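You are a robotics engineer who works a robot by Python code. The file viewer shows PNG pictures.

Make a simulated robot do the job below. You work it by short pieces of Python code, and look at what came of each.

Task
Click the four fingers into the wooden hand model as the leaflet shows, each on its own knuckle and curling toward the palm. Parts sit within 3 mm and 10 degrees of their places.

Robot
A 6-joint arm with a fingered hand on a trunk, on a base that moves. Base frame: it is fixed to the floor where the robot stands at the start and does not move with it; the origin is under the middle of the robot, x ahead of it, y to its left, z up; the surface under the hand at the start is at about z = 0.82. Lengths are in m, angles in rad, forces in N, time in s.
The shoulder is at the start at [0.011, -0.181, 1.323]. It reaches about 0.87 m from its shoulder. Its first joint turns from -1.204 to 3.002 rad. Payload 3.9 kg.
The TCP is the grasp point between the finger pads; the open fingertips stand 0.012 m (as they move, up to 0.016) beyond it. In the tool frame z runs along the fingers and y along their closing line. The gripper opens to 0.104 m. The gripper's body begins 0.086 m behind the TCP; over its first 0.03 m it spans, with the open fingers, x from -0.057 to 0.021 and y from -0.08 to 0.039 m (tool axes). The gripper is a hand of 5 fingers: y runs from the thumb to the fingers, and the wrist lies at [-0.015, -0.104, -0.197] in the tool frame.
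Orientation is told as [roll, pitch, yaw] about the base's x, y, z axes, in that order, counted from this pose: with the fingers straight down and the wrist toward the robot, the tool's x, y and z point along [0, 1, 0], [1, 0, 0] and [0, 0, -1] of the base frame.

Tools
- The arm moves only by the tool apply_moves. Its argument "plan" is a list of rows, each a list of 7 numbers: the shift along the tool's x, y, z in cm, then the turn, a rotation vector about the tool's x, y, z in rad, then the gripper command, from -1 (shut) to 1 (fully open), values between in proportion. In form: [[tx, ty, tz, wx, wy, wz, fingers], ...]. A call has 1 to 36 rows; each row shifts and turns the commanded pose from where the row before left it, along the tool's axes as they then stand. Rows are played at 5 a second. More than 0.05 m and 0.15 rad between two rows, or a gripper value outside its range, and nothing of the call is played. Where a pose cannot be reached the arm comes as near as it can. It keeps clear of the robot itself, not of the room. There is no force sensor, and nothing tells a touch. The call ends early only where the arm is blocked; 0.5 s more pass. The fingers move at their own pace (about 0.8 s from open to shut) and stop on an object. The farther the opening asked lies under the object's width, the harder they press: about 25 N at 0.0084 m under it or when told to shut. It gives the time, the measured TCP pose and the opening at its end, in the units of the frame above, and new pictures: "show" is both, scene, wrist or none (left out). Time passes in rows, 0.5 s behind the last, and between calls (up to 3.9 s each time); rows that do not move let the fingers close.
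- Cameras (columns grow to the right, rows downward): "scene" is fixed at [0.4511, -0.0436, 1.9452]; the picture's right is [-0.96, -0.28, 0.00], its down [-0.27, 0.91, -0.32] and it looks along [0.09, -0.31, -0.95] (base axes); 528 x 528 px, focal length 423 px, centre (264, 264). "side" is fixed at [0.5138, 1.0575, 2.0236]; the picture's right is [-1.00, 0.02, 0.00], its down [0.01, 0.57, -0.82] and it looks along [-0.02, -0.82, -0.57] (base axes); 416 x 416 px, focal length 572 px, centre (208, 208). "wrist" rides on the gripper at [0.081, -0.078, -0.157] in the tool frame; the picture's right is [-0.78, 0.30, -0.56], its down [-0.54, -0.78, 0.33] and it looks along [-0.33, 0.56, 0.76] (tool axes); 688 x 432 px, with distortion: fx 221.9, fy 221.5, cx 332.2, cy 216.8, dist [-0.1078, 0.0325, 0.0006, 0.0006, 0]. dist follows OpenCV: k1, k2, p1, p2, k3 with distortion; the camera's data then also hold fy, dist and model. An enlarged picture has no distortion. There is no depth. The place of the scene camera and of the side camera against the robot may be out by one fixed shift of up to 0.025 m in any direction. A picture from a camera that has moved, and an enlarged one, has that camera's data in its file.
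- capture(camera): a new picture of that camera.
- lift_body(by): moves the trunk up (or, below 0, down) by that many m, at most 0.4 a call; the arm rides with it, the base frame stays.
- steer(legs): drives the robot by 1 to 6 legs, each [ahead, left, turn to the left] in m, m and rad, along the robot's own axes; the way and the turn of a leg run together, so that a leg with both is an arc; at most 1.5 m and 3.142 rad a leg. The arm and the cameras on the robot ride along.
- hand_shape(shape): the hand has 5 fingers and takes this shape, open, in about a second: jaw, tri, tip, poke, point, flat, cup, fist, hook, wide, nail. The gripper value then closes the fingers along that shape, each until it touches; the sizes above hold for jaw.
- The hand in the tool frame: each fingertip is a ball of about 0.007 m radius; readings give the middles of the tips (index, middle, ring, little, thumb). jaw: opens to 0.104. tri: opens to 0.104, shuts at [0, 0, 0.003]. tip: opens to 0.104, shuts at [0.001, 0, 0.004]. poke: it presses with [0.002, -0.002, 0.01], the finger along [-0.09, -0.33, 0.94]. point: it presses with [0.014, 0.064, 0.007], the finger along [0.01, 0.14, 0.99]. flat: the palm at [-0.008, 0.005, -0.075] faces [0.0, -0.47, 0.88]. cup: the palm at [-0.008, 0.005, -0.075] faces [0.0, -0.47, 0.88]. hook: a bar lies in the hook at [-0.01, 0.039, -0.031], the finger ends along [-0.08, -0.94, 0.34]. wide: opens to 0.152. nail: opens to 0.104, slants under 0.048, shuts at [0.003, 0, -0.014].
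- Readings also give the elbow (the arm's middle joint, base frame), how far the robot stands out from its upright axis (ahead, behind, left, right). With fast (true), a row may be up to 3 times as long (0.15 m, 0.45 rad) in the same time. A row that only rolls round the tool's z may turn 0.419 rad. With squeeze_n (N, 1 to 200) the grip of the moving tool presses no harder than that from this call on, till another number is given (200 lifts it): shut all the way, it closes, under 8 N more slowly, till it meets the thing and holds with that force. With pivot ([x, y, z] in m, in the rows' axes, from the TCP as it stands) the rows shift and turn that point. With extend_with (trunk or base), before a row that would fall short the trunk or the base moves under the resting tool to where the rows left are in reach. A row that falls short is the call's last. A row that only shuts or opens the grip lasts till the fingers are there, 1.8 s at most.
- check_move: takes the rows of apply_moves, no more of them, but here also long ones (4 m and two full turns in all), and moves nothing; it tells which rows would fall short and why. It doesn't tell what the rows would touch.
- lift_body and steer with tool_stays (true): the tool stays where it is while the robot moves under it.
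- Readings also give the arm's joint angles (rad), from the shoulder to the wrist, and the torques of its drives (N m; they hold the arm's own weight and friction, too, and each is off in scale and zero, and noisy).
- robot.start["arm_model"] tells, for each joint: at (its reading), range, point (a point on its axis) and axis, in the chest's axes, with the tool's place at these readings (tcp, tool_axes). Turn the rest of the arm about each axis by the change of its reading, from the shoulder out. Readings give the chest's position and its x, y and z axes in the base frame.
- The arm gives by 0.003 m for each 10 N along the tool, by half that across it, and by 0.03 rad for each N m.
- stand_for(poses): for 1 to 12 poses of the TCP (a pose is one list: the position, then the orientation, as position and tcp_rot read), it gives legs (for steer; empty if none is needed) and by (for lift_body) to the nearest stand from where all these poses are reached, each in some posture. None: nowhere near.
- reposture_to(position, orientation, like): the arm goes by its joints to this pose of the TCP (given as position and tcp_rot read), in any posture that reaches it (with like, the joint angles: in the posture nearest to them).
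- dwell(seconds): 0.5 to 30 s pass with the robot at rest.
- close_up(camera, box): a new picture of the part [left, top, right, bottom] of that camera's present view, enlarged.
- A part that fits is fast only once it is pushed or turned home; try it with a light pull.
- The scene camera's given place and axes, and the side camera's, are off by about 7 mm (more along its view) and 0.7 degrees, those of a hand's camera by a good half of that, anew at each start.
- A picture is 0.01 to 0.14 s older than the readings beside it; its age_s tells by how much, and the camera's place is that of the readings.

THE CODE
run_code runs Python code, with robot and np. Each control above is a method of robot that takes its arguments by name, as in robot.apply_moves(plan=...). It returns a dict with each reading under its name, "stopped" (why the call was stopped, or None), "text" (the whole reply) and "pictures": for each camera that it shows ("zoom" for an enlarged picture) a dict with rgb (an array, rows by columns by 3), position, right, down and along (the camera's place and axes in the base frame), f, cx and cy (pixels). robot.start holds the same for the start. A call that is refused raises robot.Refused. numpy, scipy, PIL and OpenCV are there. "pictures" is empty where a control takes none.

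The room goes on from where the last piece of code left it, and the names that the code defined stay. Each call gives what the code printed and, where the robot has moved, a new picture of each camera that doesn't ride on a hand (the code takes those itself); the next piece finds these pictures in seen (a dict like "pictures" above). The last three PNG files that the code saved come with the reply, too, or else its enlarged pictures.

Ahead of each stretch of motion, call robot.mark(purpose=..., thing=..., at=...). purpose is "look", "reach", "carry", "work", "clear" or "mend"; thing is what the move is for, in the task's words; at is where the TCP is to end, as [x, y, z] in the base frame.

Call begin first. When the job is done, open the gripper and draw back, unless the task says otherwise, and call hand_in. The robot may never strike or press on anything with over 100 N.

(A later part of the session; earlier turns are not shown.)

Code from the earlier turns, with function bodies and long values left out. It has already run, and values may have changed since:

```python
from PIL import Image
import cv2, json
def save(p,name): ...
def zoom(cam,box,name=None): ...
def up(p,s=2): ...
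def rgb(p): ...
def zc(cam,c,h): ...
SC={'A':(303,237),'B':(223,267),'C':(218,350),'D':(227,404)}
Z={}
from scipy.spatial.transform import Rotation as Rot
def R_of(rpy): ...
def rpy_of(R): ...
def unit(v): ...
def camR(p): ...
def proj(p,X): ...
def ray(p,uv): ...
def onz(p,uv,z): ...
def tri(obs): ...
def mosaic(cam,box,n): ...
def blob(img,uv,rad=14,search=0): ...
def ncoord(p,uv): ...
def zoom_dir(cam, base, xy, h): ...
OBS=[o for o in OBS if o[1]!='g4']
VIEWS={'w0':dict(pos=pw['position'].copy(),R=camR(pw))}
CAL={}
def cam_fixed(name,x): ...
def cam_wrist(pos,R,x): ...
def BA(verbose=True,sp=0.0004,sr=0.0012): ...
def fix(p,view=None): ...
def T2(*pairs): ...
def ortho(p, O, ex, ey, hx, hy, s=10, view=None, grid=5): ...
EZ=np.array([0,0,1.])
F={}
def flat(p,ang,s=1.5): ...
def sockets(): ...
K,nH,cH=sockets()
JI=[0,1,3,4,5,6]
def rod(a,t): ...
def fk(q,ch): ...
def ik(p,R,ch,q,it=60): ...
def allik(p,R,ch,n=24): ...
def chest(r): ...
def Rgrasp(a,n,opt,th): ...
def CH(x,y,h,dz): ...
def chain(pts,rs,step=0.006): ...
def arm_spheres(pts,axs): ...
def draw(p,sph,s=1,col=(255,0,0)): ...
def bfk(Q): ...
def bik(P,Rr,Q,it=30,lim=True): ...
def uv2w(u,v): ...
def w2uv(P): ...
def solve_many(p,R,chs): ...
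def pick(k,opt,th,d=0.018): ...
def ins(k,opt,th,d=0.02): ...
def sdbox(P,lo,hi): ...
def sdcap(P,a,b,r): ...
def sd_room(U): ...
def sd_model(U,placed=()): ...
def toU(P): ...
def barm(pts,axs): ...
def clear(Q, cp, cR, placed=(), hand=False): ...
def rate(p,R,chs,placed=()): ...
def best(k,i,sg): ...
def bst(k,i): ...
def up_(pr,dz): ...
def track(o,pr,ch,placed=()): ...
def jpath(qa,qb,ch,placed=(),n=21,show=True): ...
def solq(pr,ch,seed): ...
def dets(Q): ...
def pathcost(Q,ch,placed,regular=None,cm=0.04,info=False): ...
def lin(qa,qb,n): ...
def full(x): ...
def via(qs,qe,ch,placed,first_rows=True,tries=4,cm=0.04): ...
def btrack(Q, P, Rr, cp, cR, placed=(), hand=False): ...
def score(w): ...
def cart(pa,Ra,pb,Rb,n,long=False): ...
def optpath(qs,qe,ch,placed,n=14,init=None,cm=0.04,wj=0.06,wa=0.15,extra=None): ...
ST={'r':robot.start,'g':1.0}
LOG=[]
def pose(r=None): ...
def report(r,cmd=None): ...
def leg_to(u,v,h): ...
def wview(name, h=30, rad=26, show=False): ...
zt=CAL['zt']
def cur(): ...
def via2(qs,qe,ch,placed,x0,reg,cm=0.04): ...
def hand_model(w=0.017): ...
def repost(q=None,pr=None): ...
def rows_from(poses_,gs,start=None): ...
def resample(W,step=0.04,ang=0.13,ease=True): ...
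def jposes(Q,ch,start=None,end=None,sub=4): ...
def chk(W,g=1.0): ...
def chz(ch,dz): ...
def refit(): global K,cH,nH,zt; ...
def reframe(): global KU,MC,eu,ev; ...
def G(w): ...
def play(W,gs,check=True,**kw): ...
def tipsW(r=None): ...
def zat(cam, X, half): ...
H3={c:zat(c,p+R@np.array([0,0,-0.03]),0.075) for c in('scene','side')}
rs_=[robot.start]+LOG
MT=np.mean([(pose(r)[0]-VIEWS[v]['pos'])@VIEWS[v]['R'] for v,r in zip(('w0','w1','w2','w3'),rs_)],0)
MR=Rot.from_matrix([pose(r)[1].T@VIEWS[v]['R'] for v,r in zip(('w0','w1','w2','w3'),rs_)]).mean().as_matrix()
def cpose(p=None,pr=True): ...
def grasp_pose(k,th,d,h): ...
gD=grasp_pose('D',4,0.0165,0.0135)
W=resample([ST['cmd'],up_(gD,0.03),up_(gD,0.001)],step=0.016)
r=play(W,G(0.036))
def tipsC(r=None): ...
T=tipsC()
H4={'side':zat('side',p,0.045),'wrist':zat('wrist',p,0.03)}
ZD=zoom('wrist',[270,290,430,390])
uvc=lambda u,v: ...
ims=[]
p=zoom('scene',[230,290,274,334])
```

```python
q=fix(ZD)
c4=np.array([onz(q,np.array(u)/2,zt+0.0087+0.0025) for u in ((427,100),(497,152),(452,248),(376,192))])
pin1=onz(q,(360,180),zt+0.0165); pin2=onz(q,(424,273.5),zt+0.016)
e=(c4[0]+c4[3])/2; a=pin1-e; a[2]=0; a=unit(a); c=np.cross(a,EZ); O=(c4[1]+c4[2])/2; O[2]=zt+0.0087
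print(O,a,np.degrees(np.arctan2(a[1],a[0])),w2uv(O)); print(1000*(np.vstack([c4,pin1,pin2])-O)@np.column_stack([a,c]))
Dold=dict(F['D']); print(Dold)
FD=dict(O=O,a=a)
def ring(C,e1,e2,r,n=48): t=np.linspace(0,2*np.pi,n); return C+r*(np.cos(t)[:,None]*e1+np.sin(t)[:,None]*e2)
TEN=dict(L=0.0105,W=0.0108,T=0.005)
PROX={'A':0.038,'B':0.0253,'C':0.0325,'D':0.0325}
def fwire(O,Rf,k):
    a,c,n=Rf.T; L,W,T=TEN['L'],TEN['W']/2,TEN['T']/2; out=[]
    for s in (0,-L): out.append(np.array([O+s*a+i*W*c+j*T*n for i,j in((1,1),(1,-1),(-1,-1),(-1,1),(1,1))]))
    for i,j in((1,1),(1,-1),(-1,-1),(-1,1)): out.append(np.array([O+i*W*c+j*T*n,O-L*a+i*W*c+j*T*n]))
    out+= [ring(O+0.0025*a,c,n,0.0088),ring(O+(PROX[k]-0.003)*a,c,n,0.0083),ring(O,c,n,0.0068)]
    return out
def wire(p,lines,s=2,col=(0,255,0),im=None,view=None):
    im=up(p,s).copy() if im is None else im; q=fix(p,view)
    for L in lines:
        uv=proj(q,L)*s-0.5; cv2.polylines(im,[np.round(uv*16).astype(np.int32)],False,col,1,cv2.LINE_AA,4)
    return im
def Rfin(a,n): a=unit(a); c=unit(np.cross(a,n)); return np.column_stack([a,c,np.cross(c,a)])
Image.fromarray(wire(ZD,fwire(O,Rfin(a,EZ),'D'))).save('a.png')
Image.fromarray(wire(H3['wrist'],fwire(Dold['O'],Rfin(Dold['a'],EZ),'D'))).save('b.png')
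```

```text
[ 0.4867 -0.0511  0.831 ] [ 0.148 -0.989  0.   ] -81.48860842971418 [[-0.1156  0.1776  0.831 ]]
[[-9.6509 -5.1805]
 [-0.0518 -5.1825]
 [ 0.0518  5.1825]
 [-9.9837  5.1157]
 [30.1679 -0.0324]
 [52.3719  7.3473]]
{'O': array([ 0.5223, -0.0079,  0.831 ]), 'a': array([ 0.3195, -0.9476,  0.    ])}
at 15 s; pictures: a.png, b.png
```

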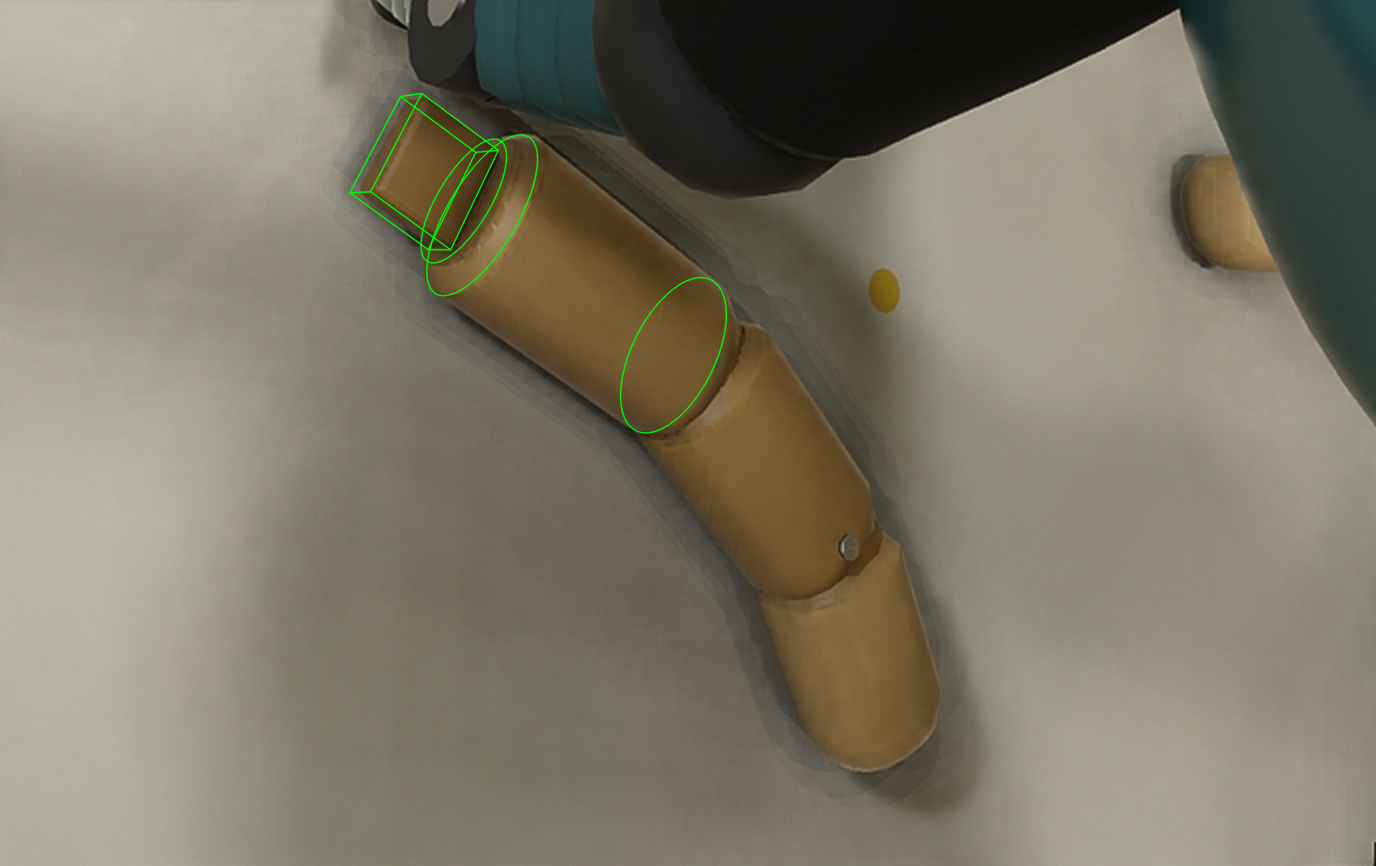

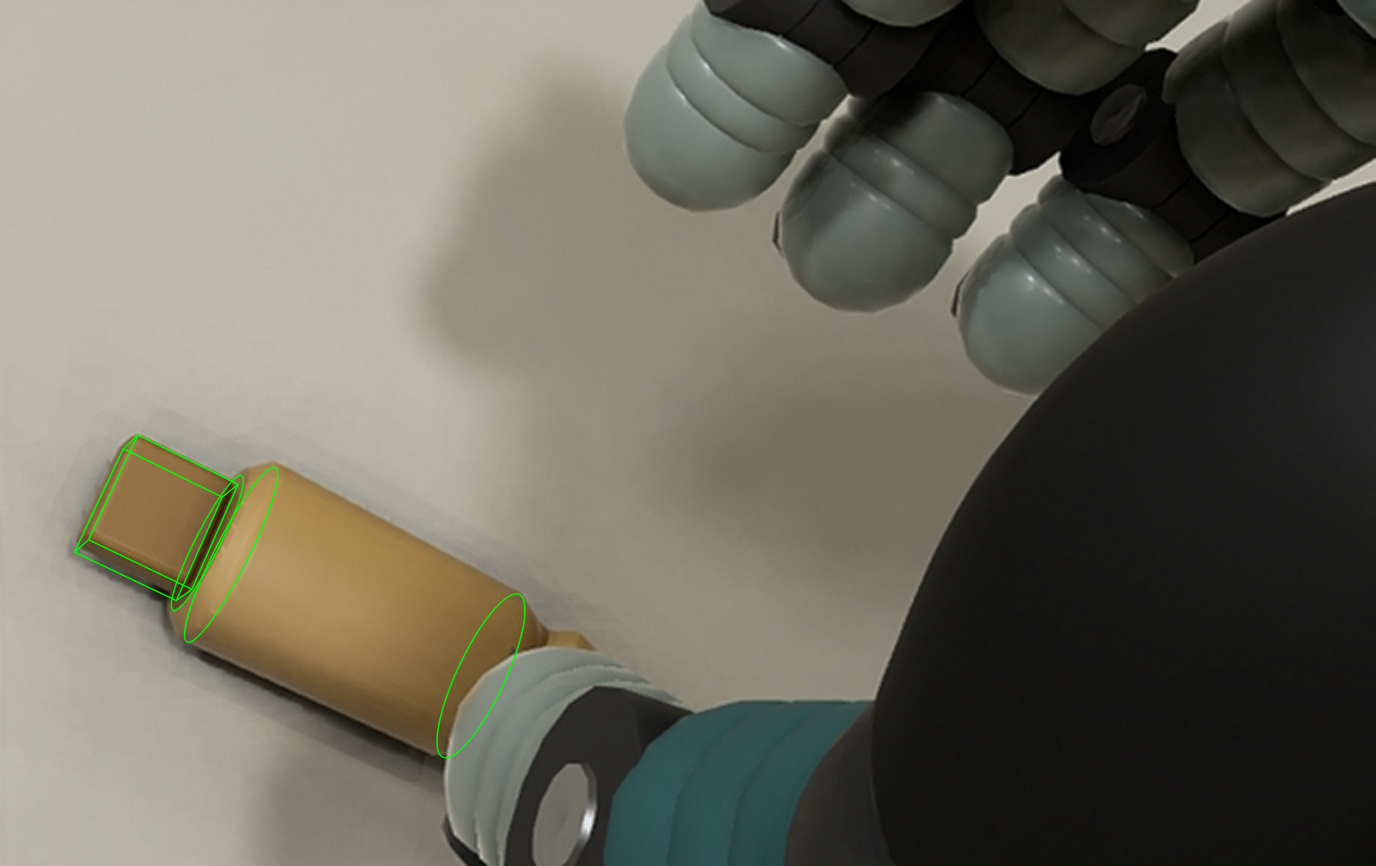

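```python
F['D']=FD
_refit=refit
def refit():
    keep=F['D']; _refit(); F['D']=keep
qn,ch=cur(); HM=hand_model(0.036)
for th in (4,0):
    g=grasp_pose('D',th,0.0165,0.0135); q,s=solq(g,ch,qn); print(th,q[JI],s,clear(q[None],ch[0][None],ch[1][None],(),True))
gD=grasp_pose('D',3,0.0165,0.0135)
c0=ST['cmd']; mid=((c0[0]+gD[0])/2+0.032*EZ,Rot.from_matrix([c0[1],gD[1]]).mean().as_matrix())
W=resample([c0,up_(c0,0.024),mid,up_(gD,0.026),gD],step=0.014); print(len(W))
Q=[qn]
for w in W: Q.append(track(Q[-1],w,ch)[0])
Q=np.array(Q); print([x.min().round(3) for x in clear(Q,np.tile(ch[0],(len(Q),1)),np.tile(ch[1],(len(Q),1,1)),(),False)])
```

```text
4 [ 0.1082  0.5669  1.3612 -2.0701  1.0597  2.3309] 0.6710294783237525 (array([0.1035]), array([0.0007]), array([0.0745]))
0 [ 0.0806  0.5659  1.4206 -2.1361  1.0253  2.3564] 0.6456156377045943 (array([0.1028]), array([0.0015]), array([0.0818]))
10
[np.float64(0.074), np.float64(0.111), np.float64(0.076)]
at 15 s; pictures: none, as the robot has not moved
```

```python
robot.mark(purpose='mend',thing='index finger',at=[float(x) for x in gD[0]])
r=play(W,G(0.036)); p,R=cpose()
wview('w5'); BA()
T=tipsC(); print('tips above table',(T[:,2]-CAL['zt']))
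H5={'side':zat('side',p,0.045),'wrist':zat('wrist',p,0.03)}
L=fwire(F['D']['O'],Rfin(F['D']['a'],EZ),'D')
Image.fromarray(wire(H5['side'],L,im=draw(H5['side'],T,2))).save('a.png'); Image.fromarray(wire(H5['wrist'],L,im=draw(H5['wrist'],T,2))).save('b.png')
```

```text
t 17.3 stopped None pos [ 0.4898 -0.067   0.8348] uv [-0.1067  0.1641  0.8348] w 0.0366 q [ 0.101  0.565  1.391 -2.096  1.058  2.349]
  err mm [ 0.16  0.61 -1.  ] mrad [ 1.8 -0.7  3.4]
  cam-tcp [ 0.4886 -0.067   0.8363] vs cmd mm [-1.03  0.66  0.49] mrad [-0.1 -2.8  1.4]
w5 [('b3', [0.7, -0.1]), ('g2', [1.0, -0.1]), ('k3', [-0.1, 0.4]), ('w1', [-0.0, 0.7]), ('w2', [0.8, -0.0]), ('y3', [0.7, 0.1])]
rms 0.4143199428603711 table 0.8224169969335443 0.0012846776345290295
scene [-0.0099 -0.0117  0.0141] [-0.0035  0.0036 -0.0071] side [-0.0045 -0.0151  0.011 ] [ 0.0059 -0.0019  0.0016]
wrist [-0.0001  0.0013 -0.0062  0.0012  0.004   0.0013] [0.0006 0.0003 0.0014 0.0009 0.0007 0.0013]
pt sd [0.0009 0.0006]
w0 [-0.0003  0.0003  0.0003  0.0006 -0.      0.    ]
w1 [ 0.0004  0.     -0.0001  0.0006 -0.0009 -0.0004]
w2 [-0.      0.0001  0.      0.0014 -0.0004  0.0013]
w3 [-0.0006 -0.0011 -0.0003 -0.0012 -0.0002 -0.0006]
w4 [ 0.      0.0003  0.0002  0.0004 -0.0005  0.0007]
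w5 [ 0.0005 -0.     -0.0001  0.0008  0.0012  0.0007]
tips above table [0.0102 0.0092 0.0129 0.0238 0.0105]
at 17 s; pictures: scene, side, a.png, b.png
```

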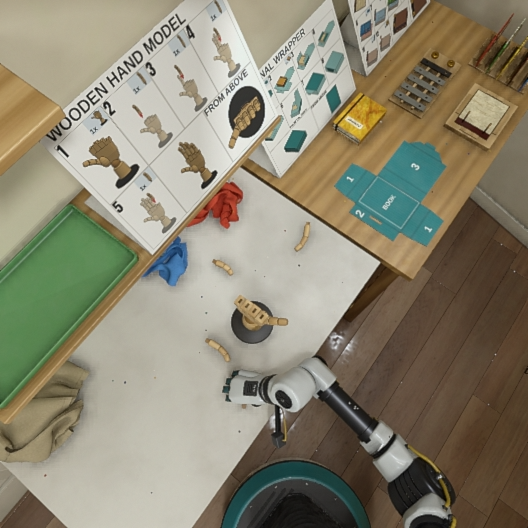

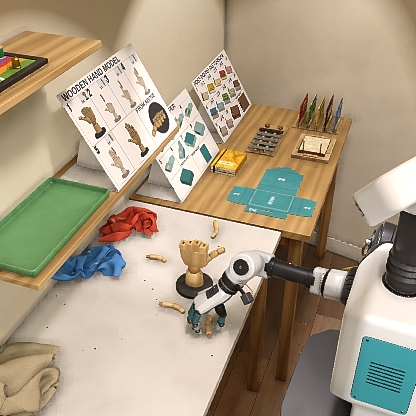

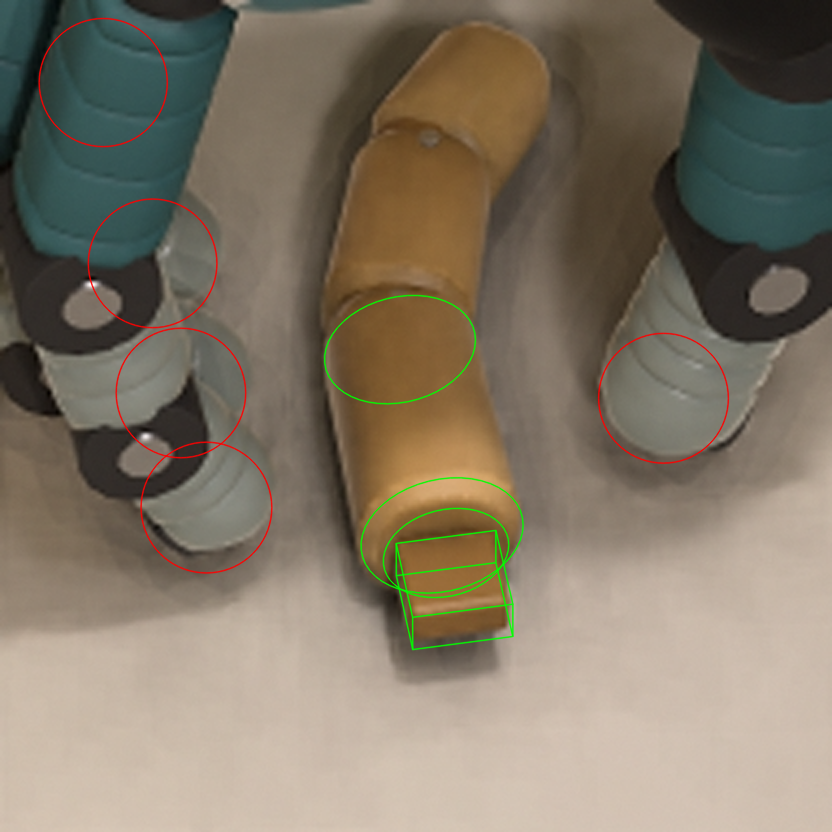

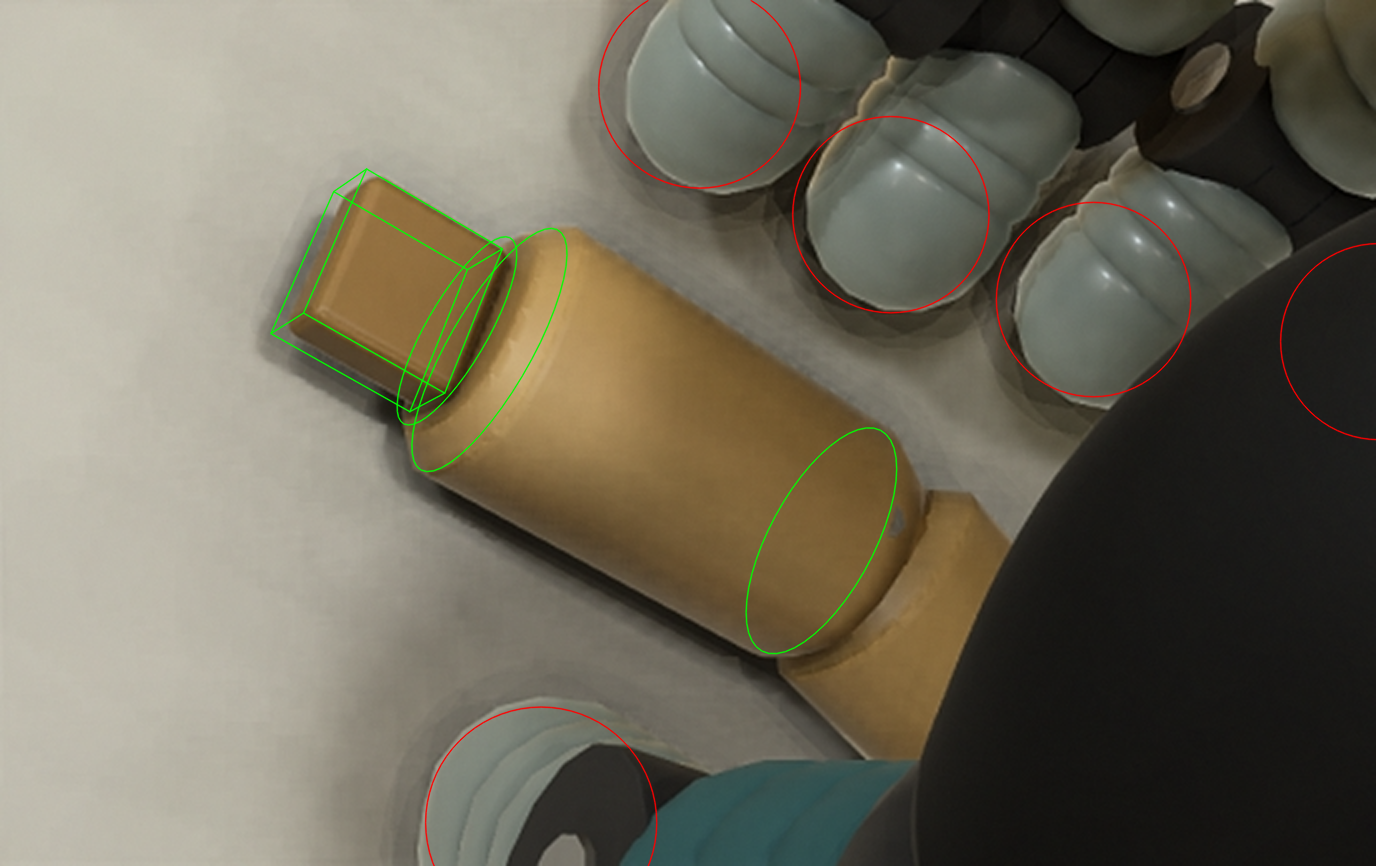

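```python
robot.mark(purpose='reach',thing='index finger',at=[float(x) for x in gD[0]-0.001*EZ])
c0=ST['cmd']; g1=(c0[0]-0.001*EZ+0.0006*c0[1][:,1],c0[1])
r=play([g1,g1,g1],[G(0.026),G(0.018),G(0.009)]); print(r['fingertips']); p,R=cpose()
T=tipsC()
H6={'side':zat('side',p,0.045),'wrist':zat('wrist',p,0.03)}
Image.fromarray(wire(H6['side'],L,im=draw(H6['side'],T,2))).save('a.png'); Image.fromarray(wire(H6['wrist'],L,im=draw(H6['wrist'],T,2))).save('b.png')
```

```text
t 19.4 stopped None pos [ 0.491  -0.0668  0.8409] uv [-0.1057  0.1647  0.8409] w 0.0142 q [ 0.105  0.565  1.395 -2.094  1.059  2.351]
  err mm [0.76 0.72 6.1 ] mrad [ 0.7 -7.   3.4]
[[0.0057, 0.0127, 0.0036], [-0.0111, 0.0121, 0.0031], [-0.0266, 0.0085, -0.0007], [-0.0431, 0.0128, -0.0129], [0.0014, -0.0048, 0.0003]]
  cam-tcp [ 0.4912 -0.0678  0.8395] vs cmd mm [ 1.   -0.33  4.68] mrad [-0.  -6.1  1.3]
at 19 s; pictures: scene, side, a.png, b.png
```

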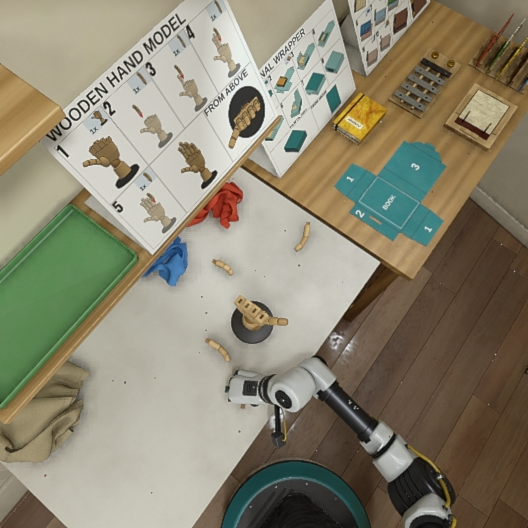

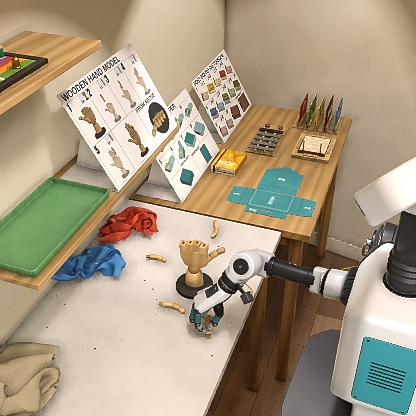

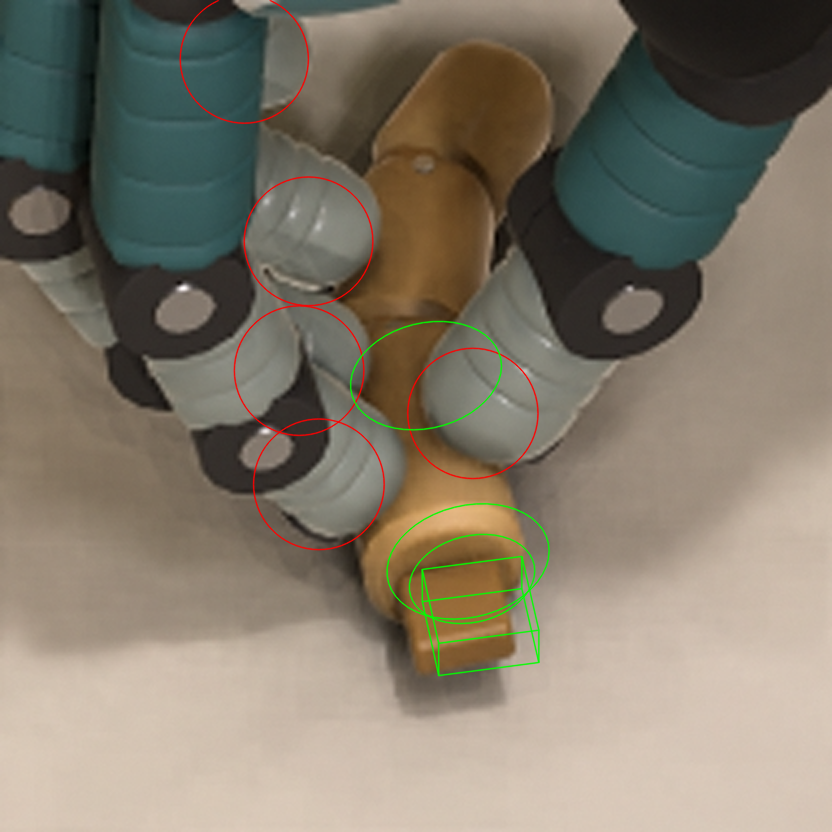

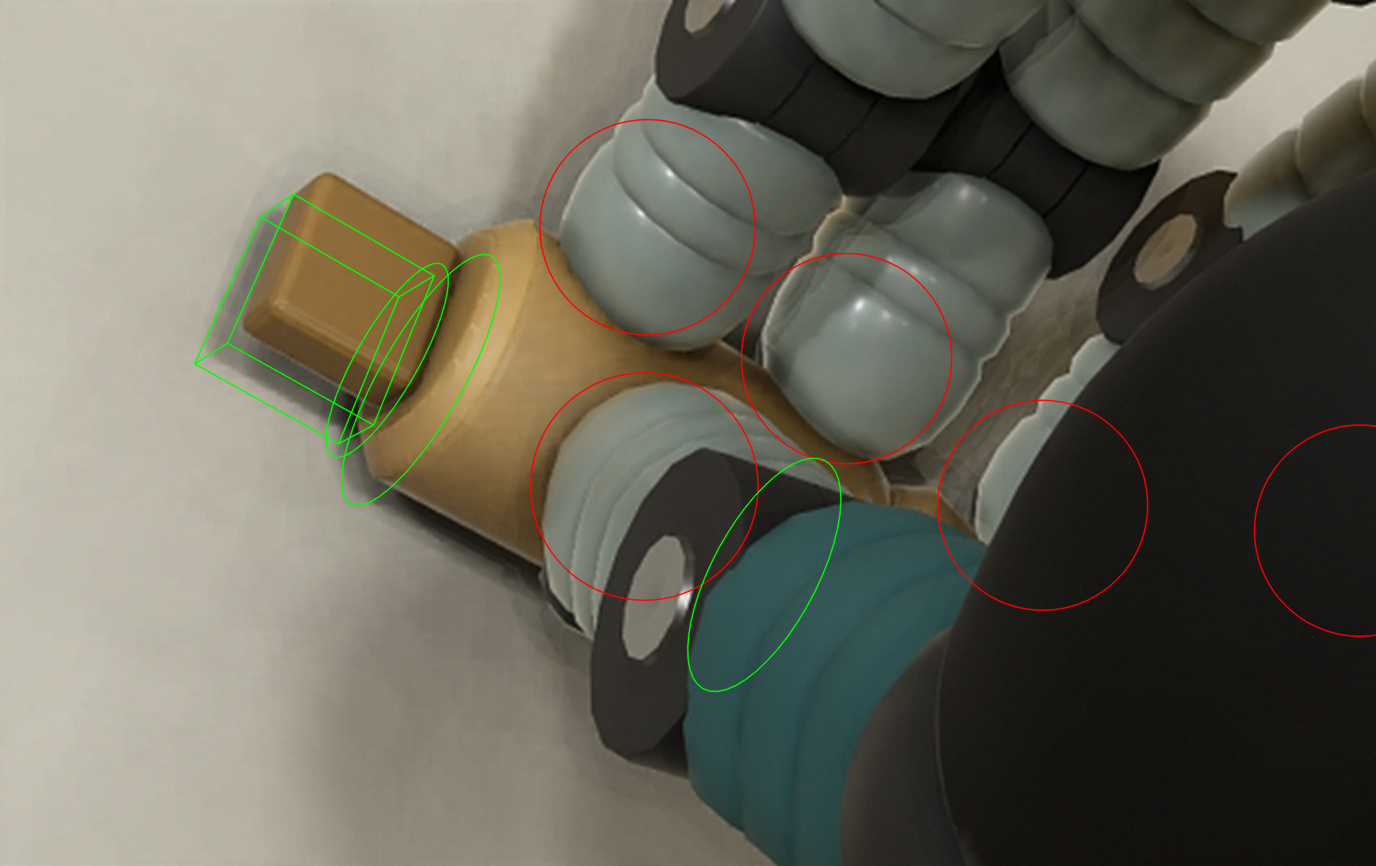

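```python
c0=ST['cmd']; g2=(c0[0]-0.0025*EZ+0.0015*c0[1][:,1],c0[1])
robot.mark(purpose='mend',thing='index finger',at=[float(x) for x in g2[0]])
r=play([up_(c0,0.003),up_(c0,0.002),c0,g2],[G(0.03)]*4); print(r['fingertips'],r['joint torques']); p,R=cpose()
T=tipsC(); print('tips above table',(T[:,2]-CAL['zt']))
H6={'side':zat('side',p,0.04),'wrist':zat('wrist',p,0.03)}
Image.fromarray(wire(H6['side'],L,im=draw(H6['side'],T,2))).save('a.png'); Image.fromarray(wire(H6['wrist'],L,im=draw(H6['wrist'],T,2))).save('b.png')
print([l['joint torques'] for l in LOG[-4:]])
```

```text
t 20.6 stopped None pos [ 0.4913 -0.0677  0.8331] uv [-0.1051  0.164   0.8331] w 0.0316 q [ 0.106  0.555  1.377 -2.101  1.056  2.34 ]
  err mm [-0.42 -0.4   0.8 ] mrad [ 2.1 -2.7  3.5]
[[0.0056, 0.0218, 0.0039], [-0.011, 0.0222, 0.0038], [-0.0274, 0.0216, 0.0006], [-0.0433, 0.0253, -0.0114], [-0.0001, -0.0229, 0.0024]] [11.07, 8.14, 0.59, 7.44, 1.69, -0.7, 0.09]
  cam-tcp [ 0.4915 -0.0667  0.8341] vs cmd mm [-0.26  0.61  1.79] mrad [-0.2 -2.7  2.3]
tips above table [0.0081 0.0074 0.0097 0.0209 0.0092]
[[12.05, 6.19, 0.61, 8.45, 1.94, -0.52, 0.01], [11.23, 7.22, 0.81, 7.38, 1.76, -0.69, 0.04], [7.38, 7.34, 0.3, 4.45, 0.47, 0.12, -0.1], [11.07, 8.14, 0.59, 7.44, 1.69, -0.7, 0.09]]
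at 21 s; pictures: scene, side, a.png, b.png
```

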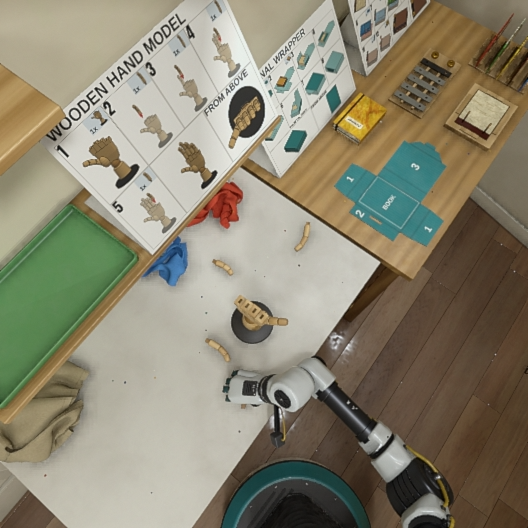

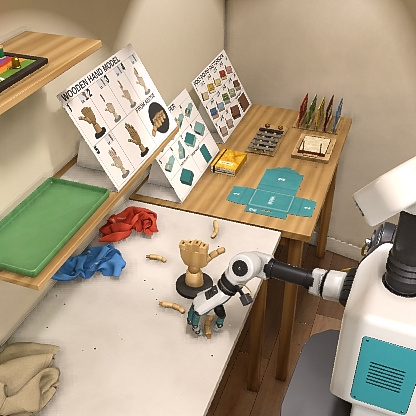

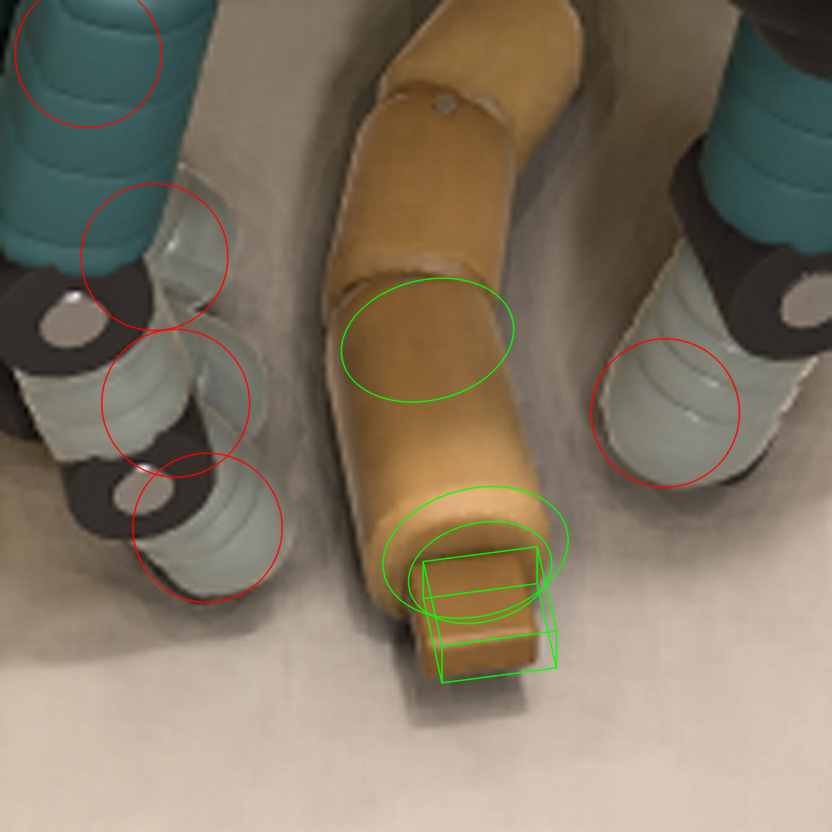

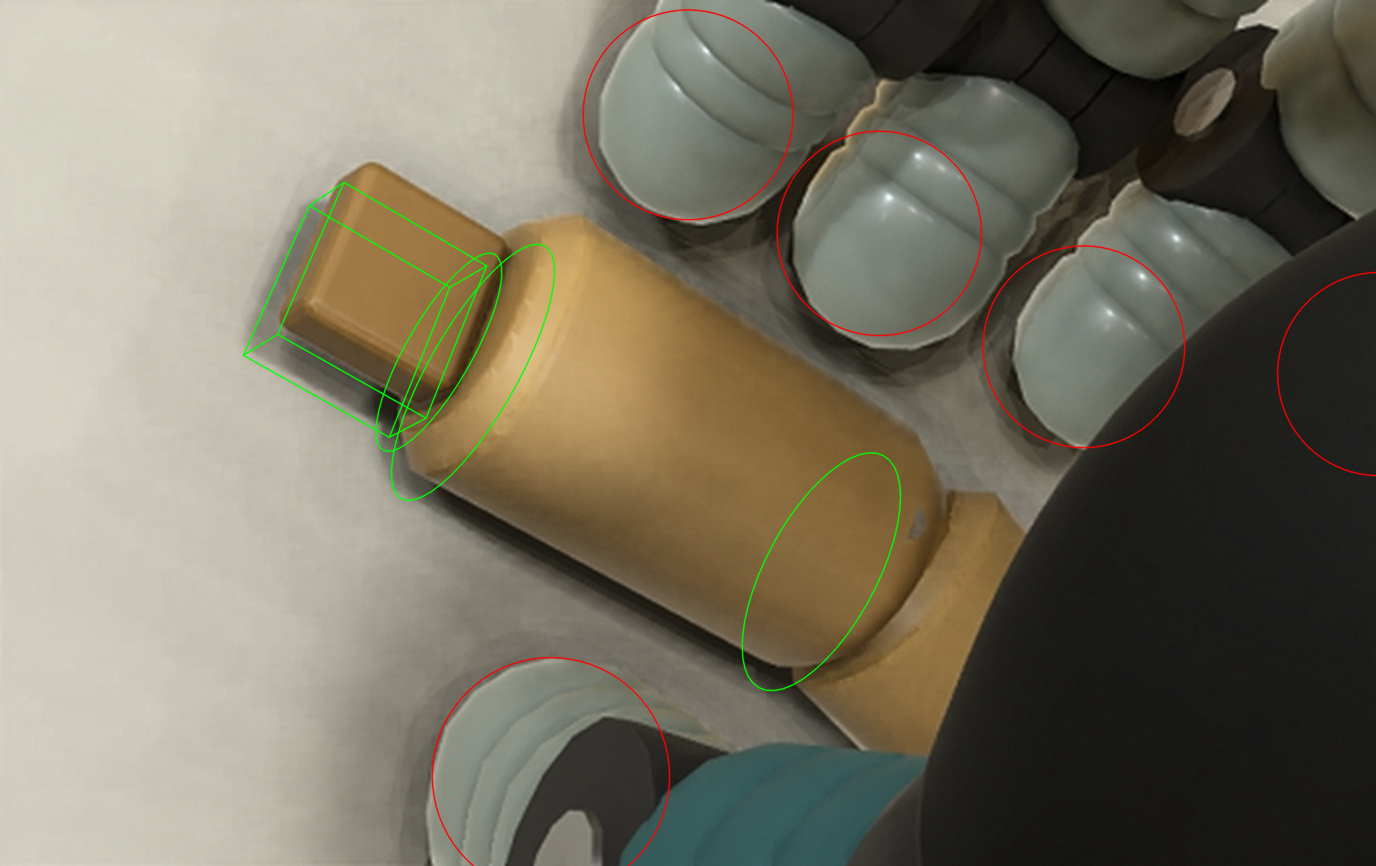

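```python
wview('w6'); BA(sp=0.0007,sr=0.0015)
def vtcp(v):
    c,R=CAL['cams'][v]; x=CAL['x']; Rn=R@Rot.from_rotvec(x[18:21]).as_matrix().T; cn=c-Rn@x[15:18]; return cn+Rn@MT,Rn@MR.T
for v in ('w3','w4','w5','w6'): print(v,vtcp(v)[0],vtcp(v)[0][2]-CAL['zt'])
Image.fromarray(up(zoom('side',[186,306,230,338]),2.5)).save('a.png')
```

```text
w6 [('b3', [1.5, -1.3]), ('g2', [1.7, -1.3]), ('k3', [0.8, -0.3]), ('w1', [1.1, -0.0]), ('w2', [-13.8, -9.7]), ('y3', [1.5, -0.9])]
rms 20.64327429061389 table 0.8216598845452238 0.0017726430248494014
scene [-0.0094 -0.0116  0.0128] [-0.0035  0.0035 -0.0074] side [-0.0037 -0.0156  0.0098] [ 0.006  -0.0019  0.0014]
wrist [-0.0005  0.0012 -0.0051  0.0009  0.0039  0.0015] [0.0009 0.0004 0.0018 0.001  0.0008 0.0015]
pt sd [0.0012 0.0008]
w0 [-0.0004  0.0005  0.0003  0.0003 -0.0003  0.0001]
w1 [ 0.0005  0.0002 -0.      0.0006 -0.001  -0.0004]
w2 [-0.0001  0.0001  0.0001  0.0013 -0.0004  0.0014]
w3 [-0.0006 -0.0014 -0.0003 -0.0011 -0.0008 -0.0005]
w4 [ 0.0001  0.0002  0.0004 -0.     -0.0005  0.0007]
w5 [ 0.0005 -0.0002  0.0001  0.0009  0.001   0.0008]
w6 [-0.      0.0002 -0.0007  0.0006  0.0012 -0.0004]
big w6 w2 [239.4108 136.0094]
w3 [ 0.5302 -0.0238  0.8971] 0.07540772394446316
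w4 [ 0.5281 -0.0236  0.837 ] 0.015371102967963624
w5 [ 0.489  -0.0669  0.8363] 0.01459829376291133
w6 [ 0.4912 -0.0664  0.8333] 0.011594417284724434
at 21 s; pictures: a.png
```

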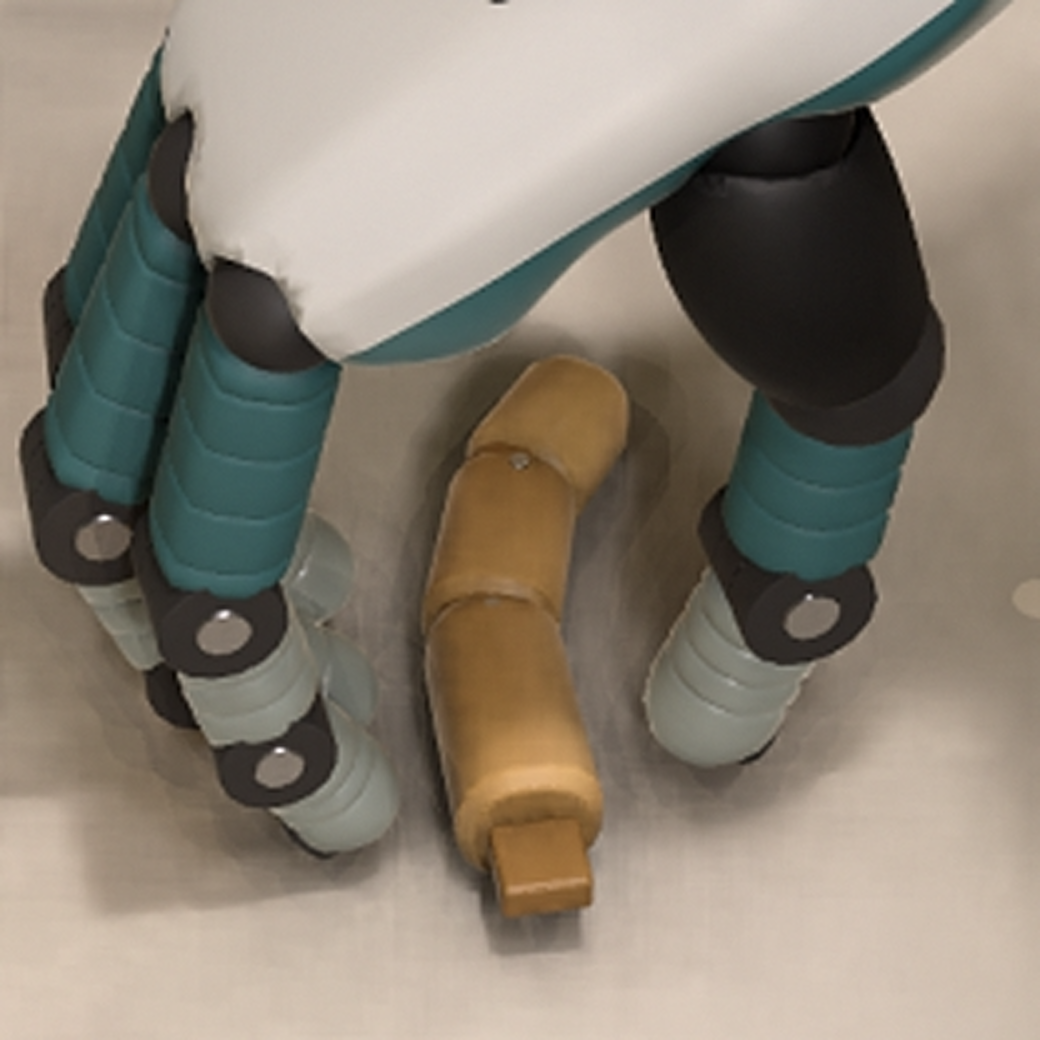

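```python
OBS[:]=[o for o in OBS if not(o[0]=='w6' and o[1]=='w2')]; BA(False,sp=0.0007,sr=0.0015)
c0=ST['cmd']; g3=(c0[0]-0.0012*EZ+0.0005*c0[1][:,1],c0[1])
robot.mark(purpose='reach',thing='index finger',at=[float(x) for x in g3[0]])
r=play([g3,g3,g3],[G(0.024),G(0.018),G(0.009)],squeeze_n=10); print(r['fingertips'],r['joint torques']); p,R=cpose()
T=tipsC()
H6={'side':zoom('side',[186,306,230,338]),'wrist':zat('wrist',p,0.03)}
Image.fromarray(up(H6['side'],2.5)).save('a.png'); Image.fromarray(wire(H6['wrist'],L,im=draw(H6['wrist'],T,2))).save('b.png')
```

```text
t 21.9 stopped None pos [ 0.4911 -0.0672  0.8325] uv [-0.1055  0.1644  0.8325] w 0.0205 q [ 0.11   0.553  1.368 -2.101  1.054  2.334]
  err mm [-1.12  0.03  1.4 ] mrad [ 2.1 -2.7  3.5]
[[0.0057, 0.0149, 0.0029], [-0.0112, 0.016, 0.003], [-0.0272, 0.0136, 0.001], [-0.0425, 0.0151, -0.0119], [0.0011, -0.0122, 0.001]] [11.07, 7.17, 0.81, 7.52, 1.63, -0.54, 0.07]
  cam-tcp [ 0.4923 -0.0677  0.8316] vs cmd mm [ 0.06 -0.5   0.54] mrad [ 0.7 -1.5  2.5]
at 22 s; pictures: scene, side, a.png, b.png
```

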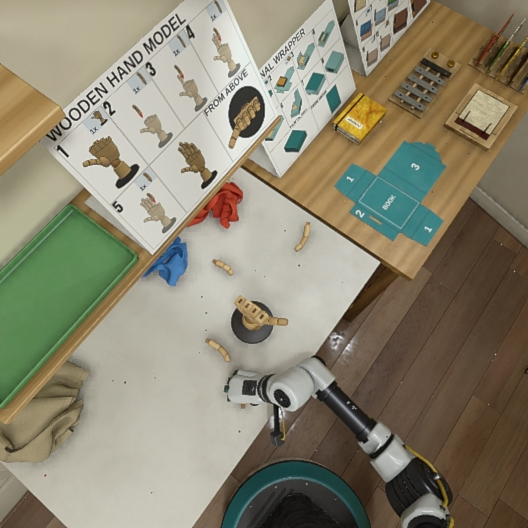

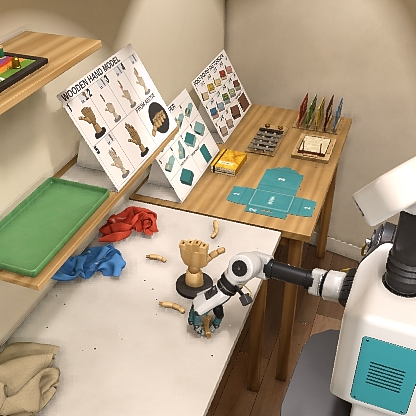

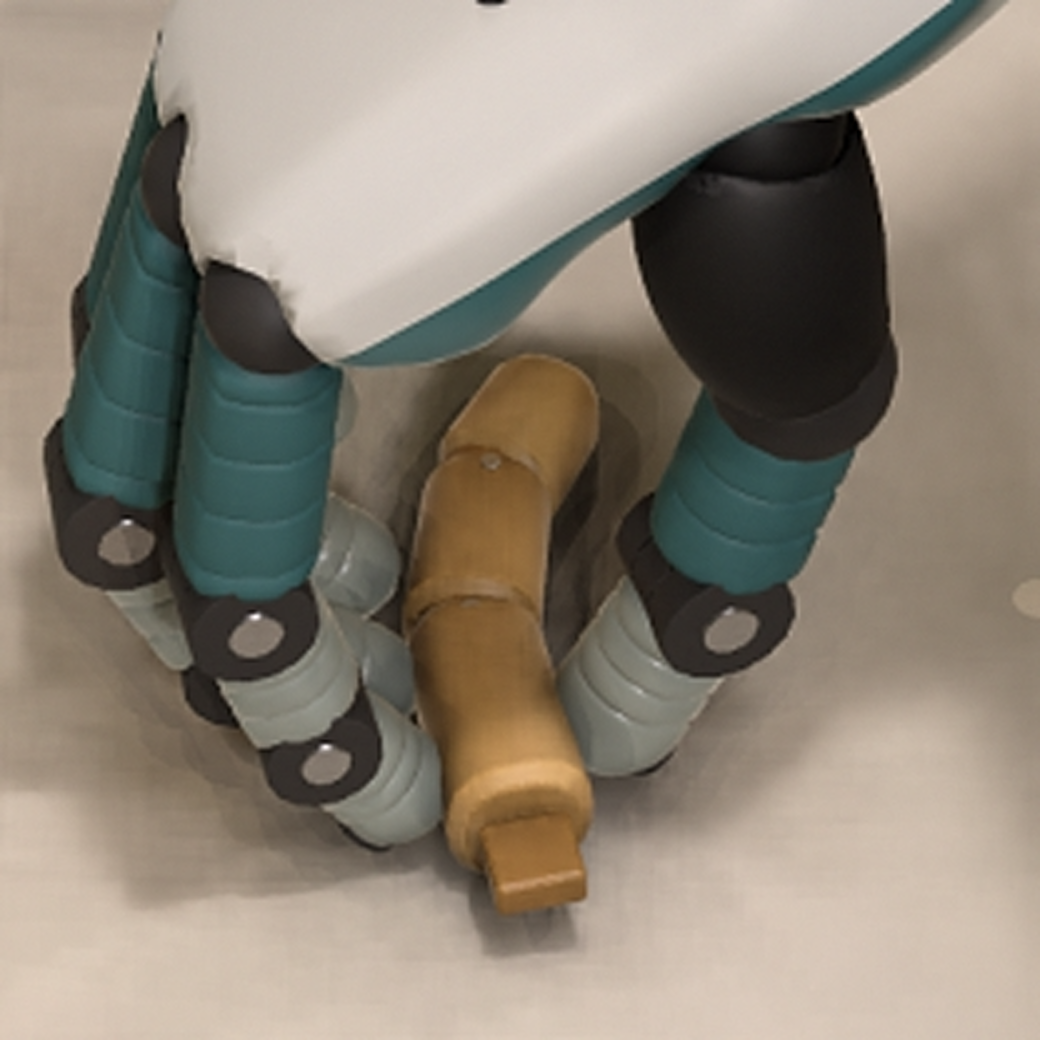

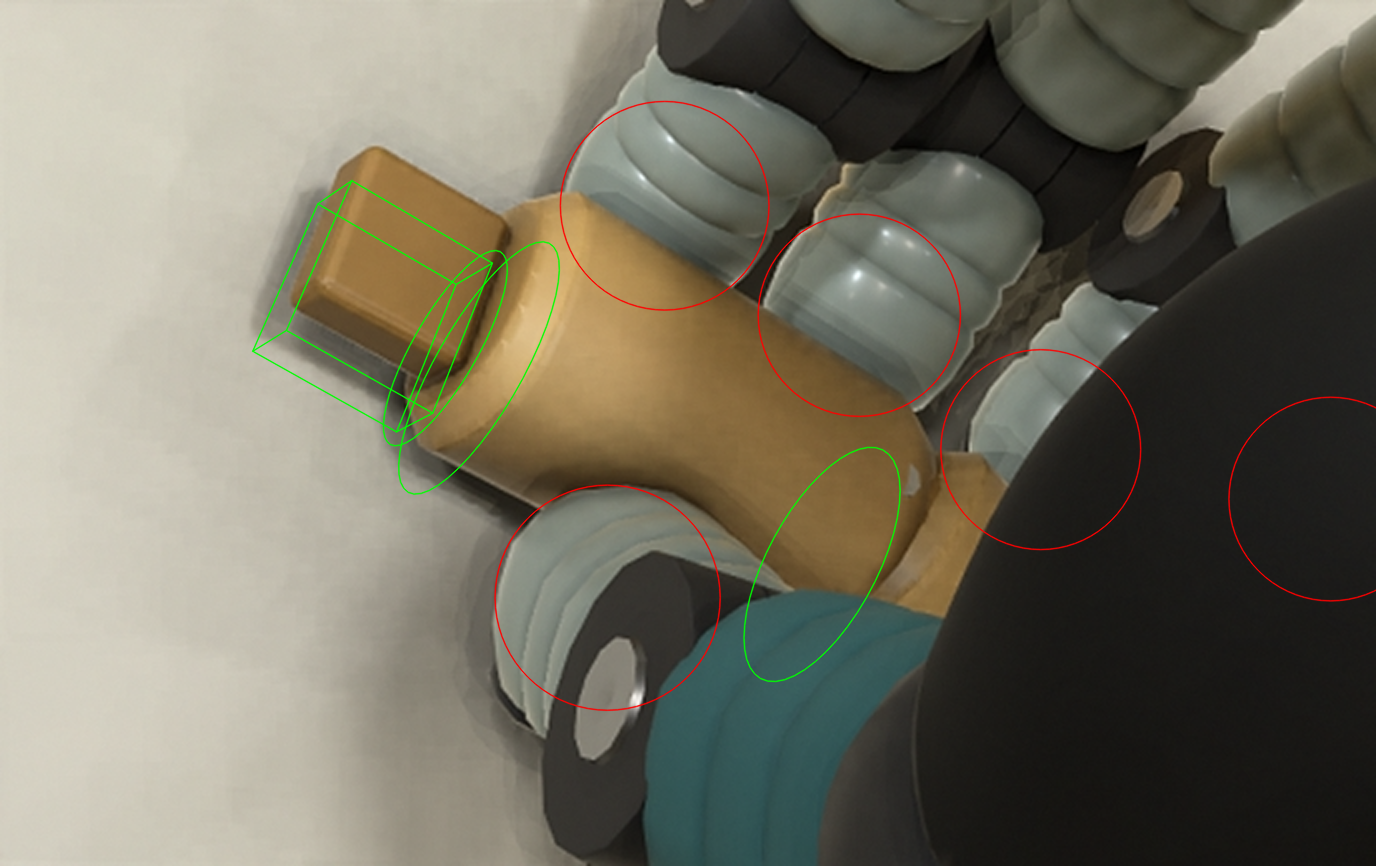

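```python
robot.mark(purpose='carry',thing='index finger',at=[float(x) for x in K['idx']+0.017*EZ])
c0=ST['cmd']; Wz=H6['wrist']; 
def wz(box=(275,205,395,285)): return zoom('wrist',list(box))
ref=wz()
r=play([up_(c0,h) for h in (0.004,0.012,0.024,0.038,0.048)],G(0.009)); print(r['fingertips'],r['joint torques']); p,R=cpose()
wview('w7'); BA(False,sp=0.0007,sr=0.0015)
H7={'side':zat('side',p+R@np.array([-0.015,0,-0.01]),0.05),'wrist':wz(),'scene':zat('scene',p+R@np.array([0.015,0,0.003]),0.03)}
Image.fromarray(np.hstack([up(H7['side'],2.5),up(H7['scene'],1040/528)])).save('a.png'); Image.fromarray(np.vstack([up(ref,1.5),up(H7['wrist'],1.5)])).save('b.png')
```

```text
t 23.3 stopped None pos [ 0.4931 -0.0662  0.8802] uv [-0.104   0.1661  0.8802] w 0.0201 q [ 0.122  0.62   1.499 -2.094  1.136  2.461]
  err mm [0.88 1.03 1.1 ] mrad [ 2.1 -2.7  3.5]
[[0.0049, 0.0149, 0.0031], [-0.0116, 0.0146, 0.0026], [-0.0273, 0.0131, 0.0001], [-0.0429, 0.0139, -0.012], [0.0011, -0.0122, 0.001]] [10.68, 8.73, 0.95, 7.78, 1.78, -0.59, 0.09]
  cam-tcp [ 0.4932 -0.0677  0.8804] vs cmd mm [ 1.   -0.5   1.25] mrad [-0.7 -1.9  0.6]
w7 [('b3', [0.9, 1.4]), ('g2', [0.8, 1.6]), ('k3', [0.9, 0.6]), ('w1', [0.8, 0.5]), ('w2', [0.7, 1.1]), ('y3', [0.7, 1.1])]
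at 23 s; pictures: scene, side, b.png
```

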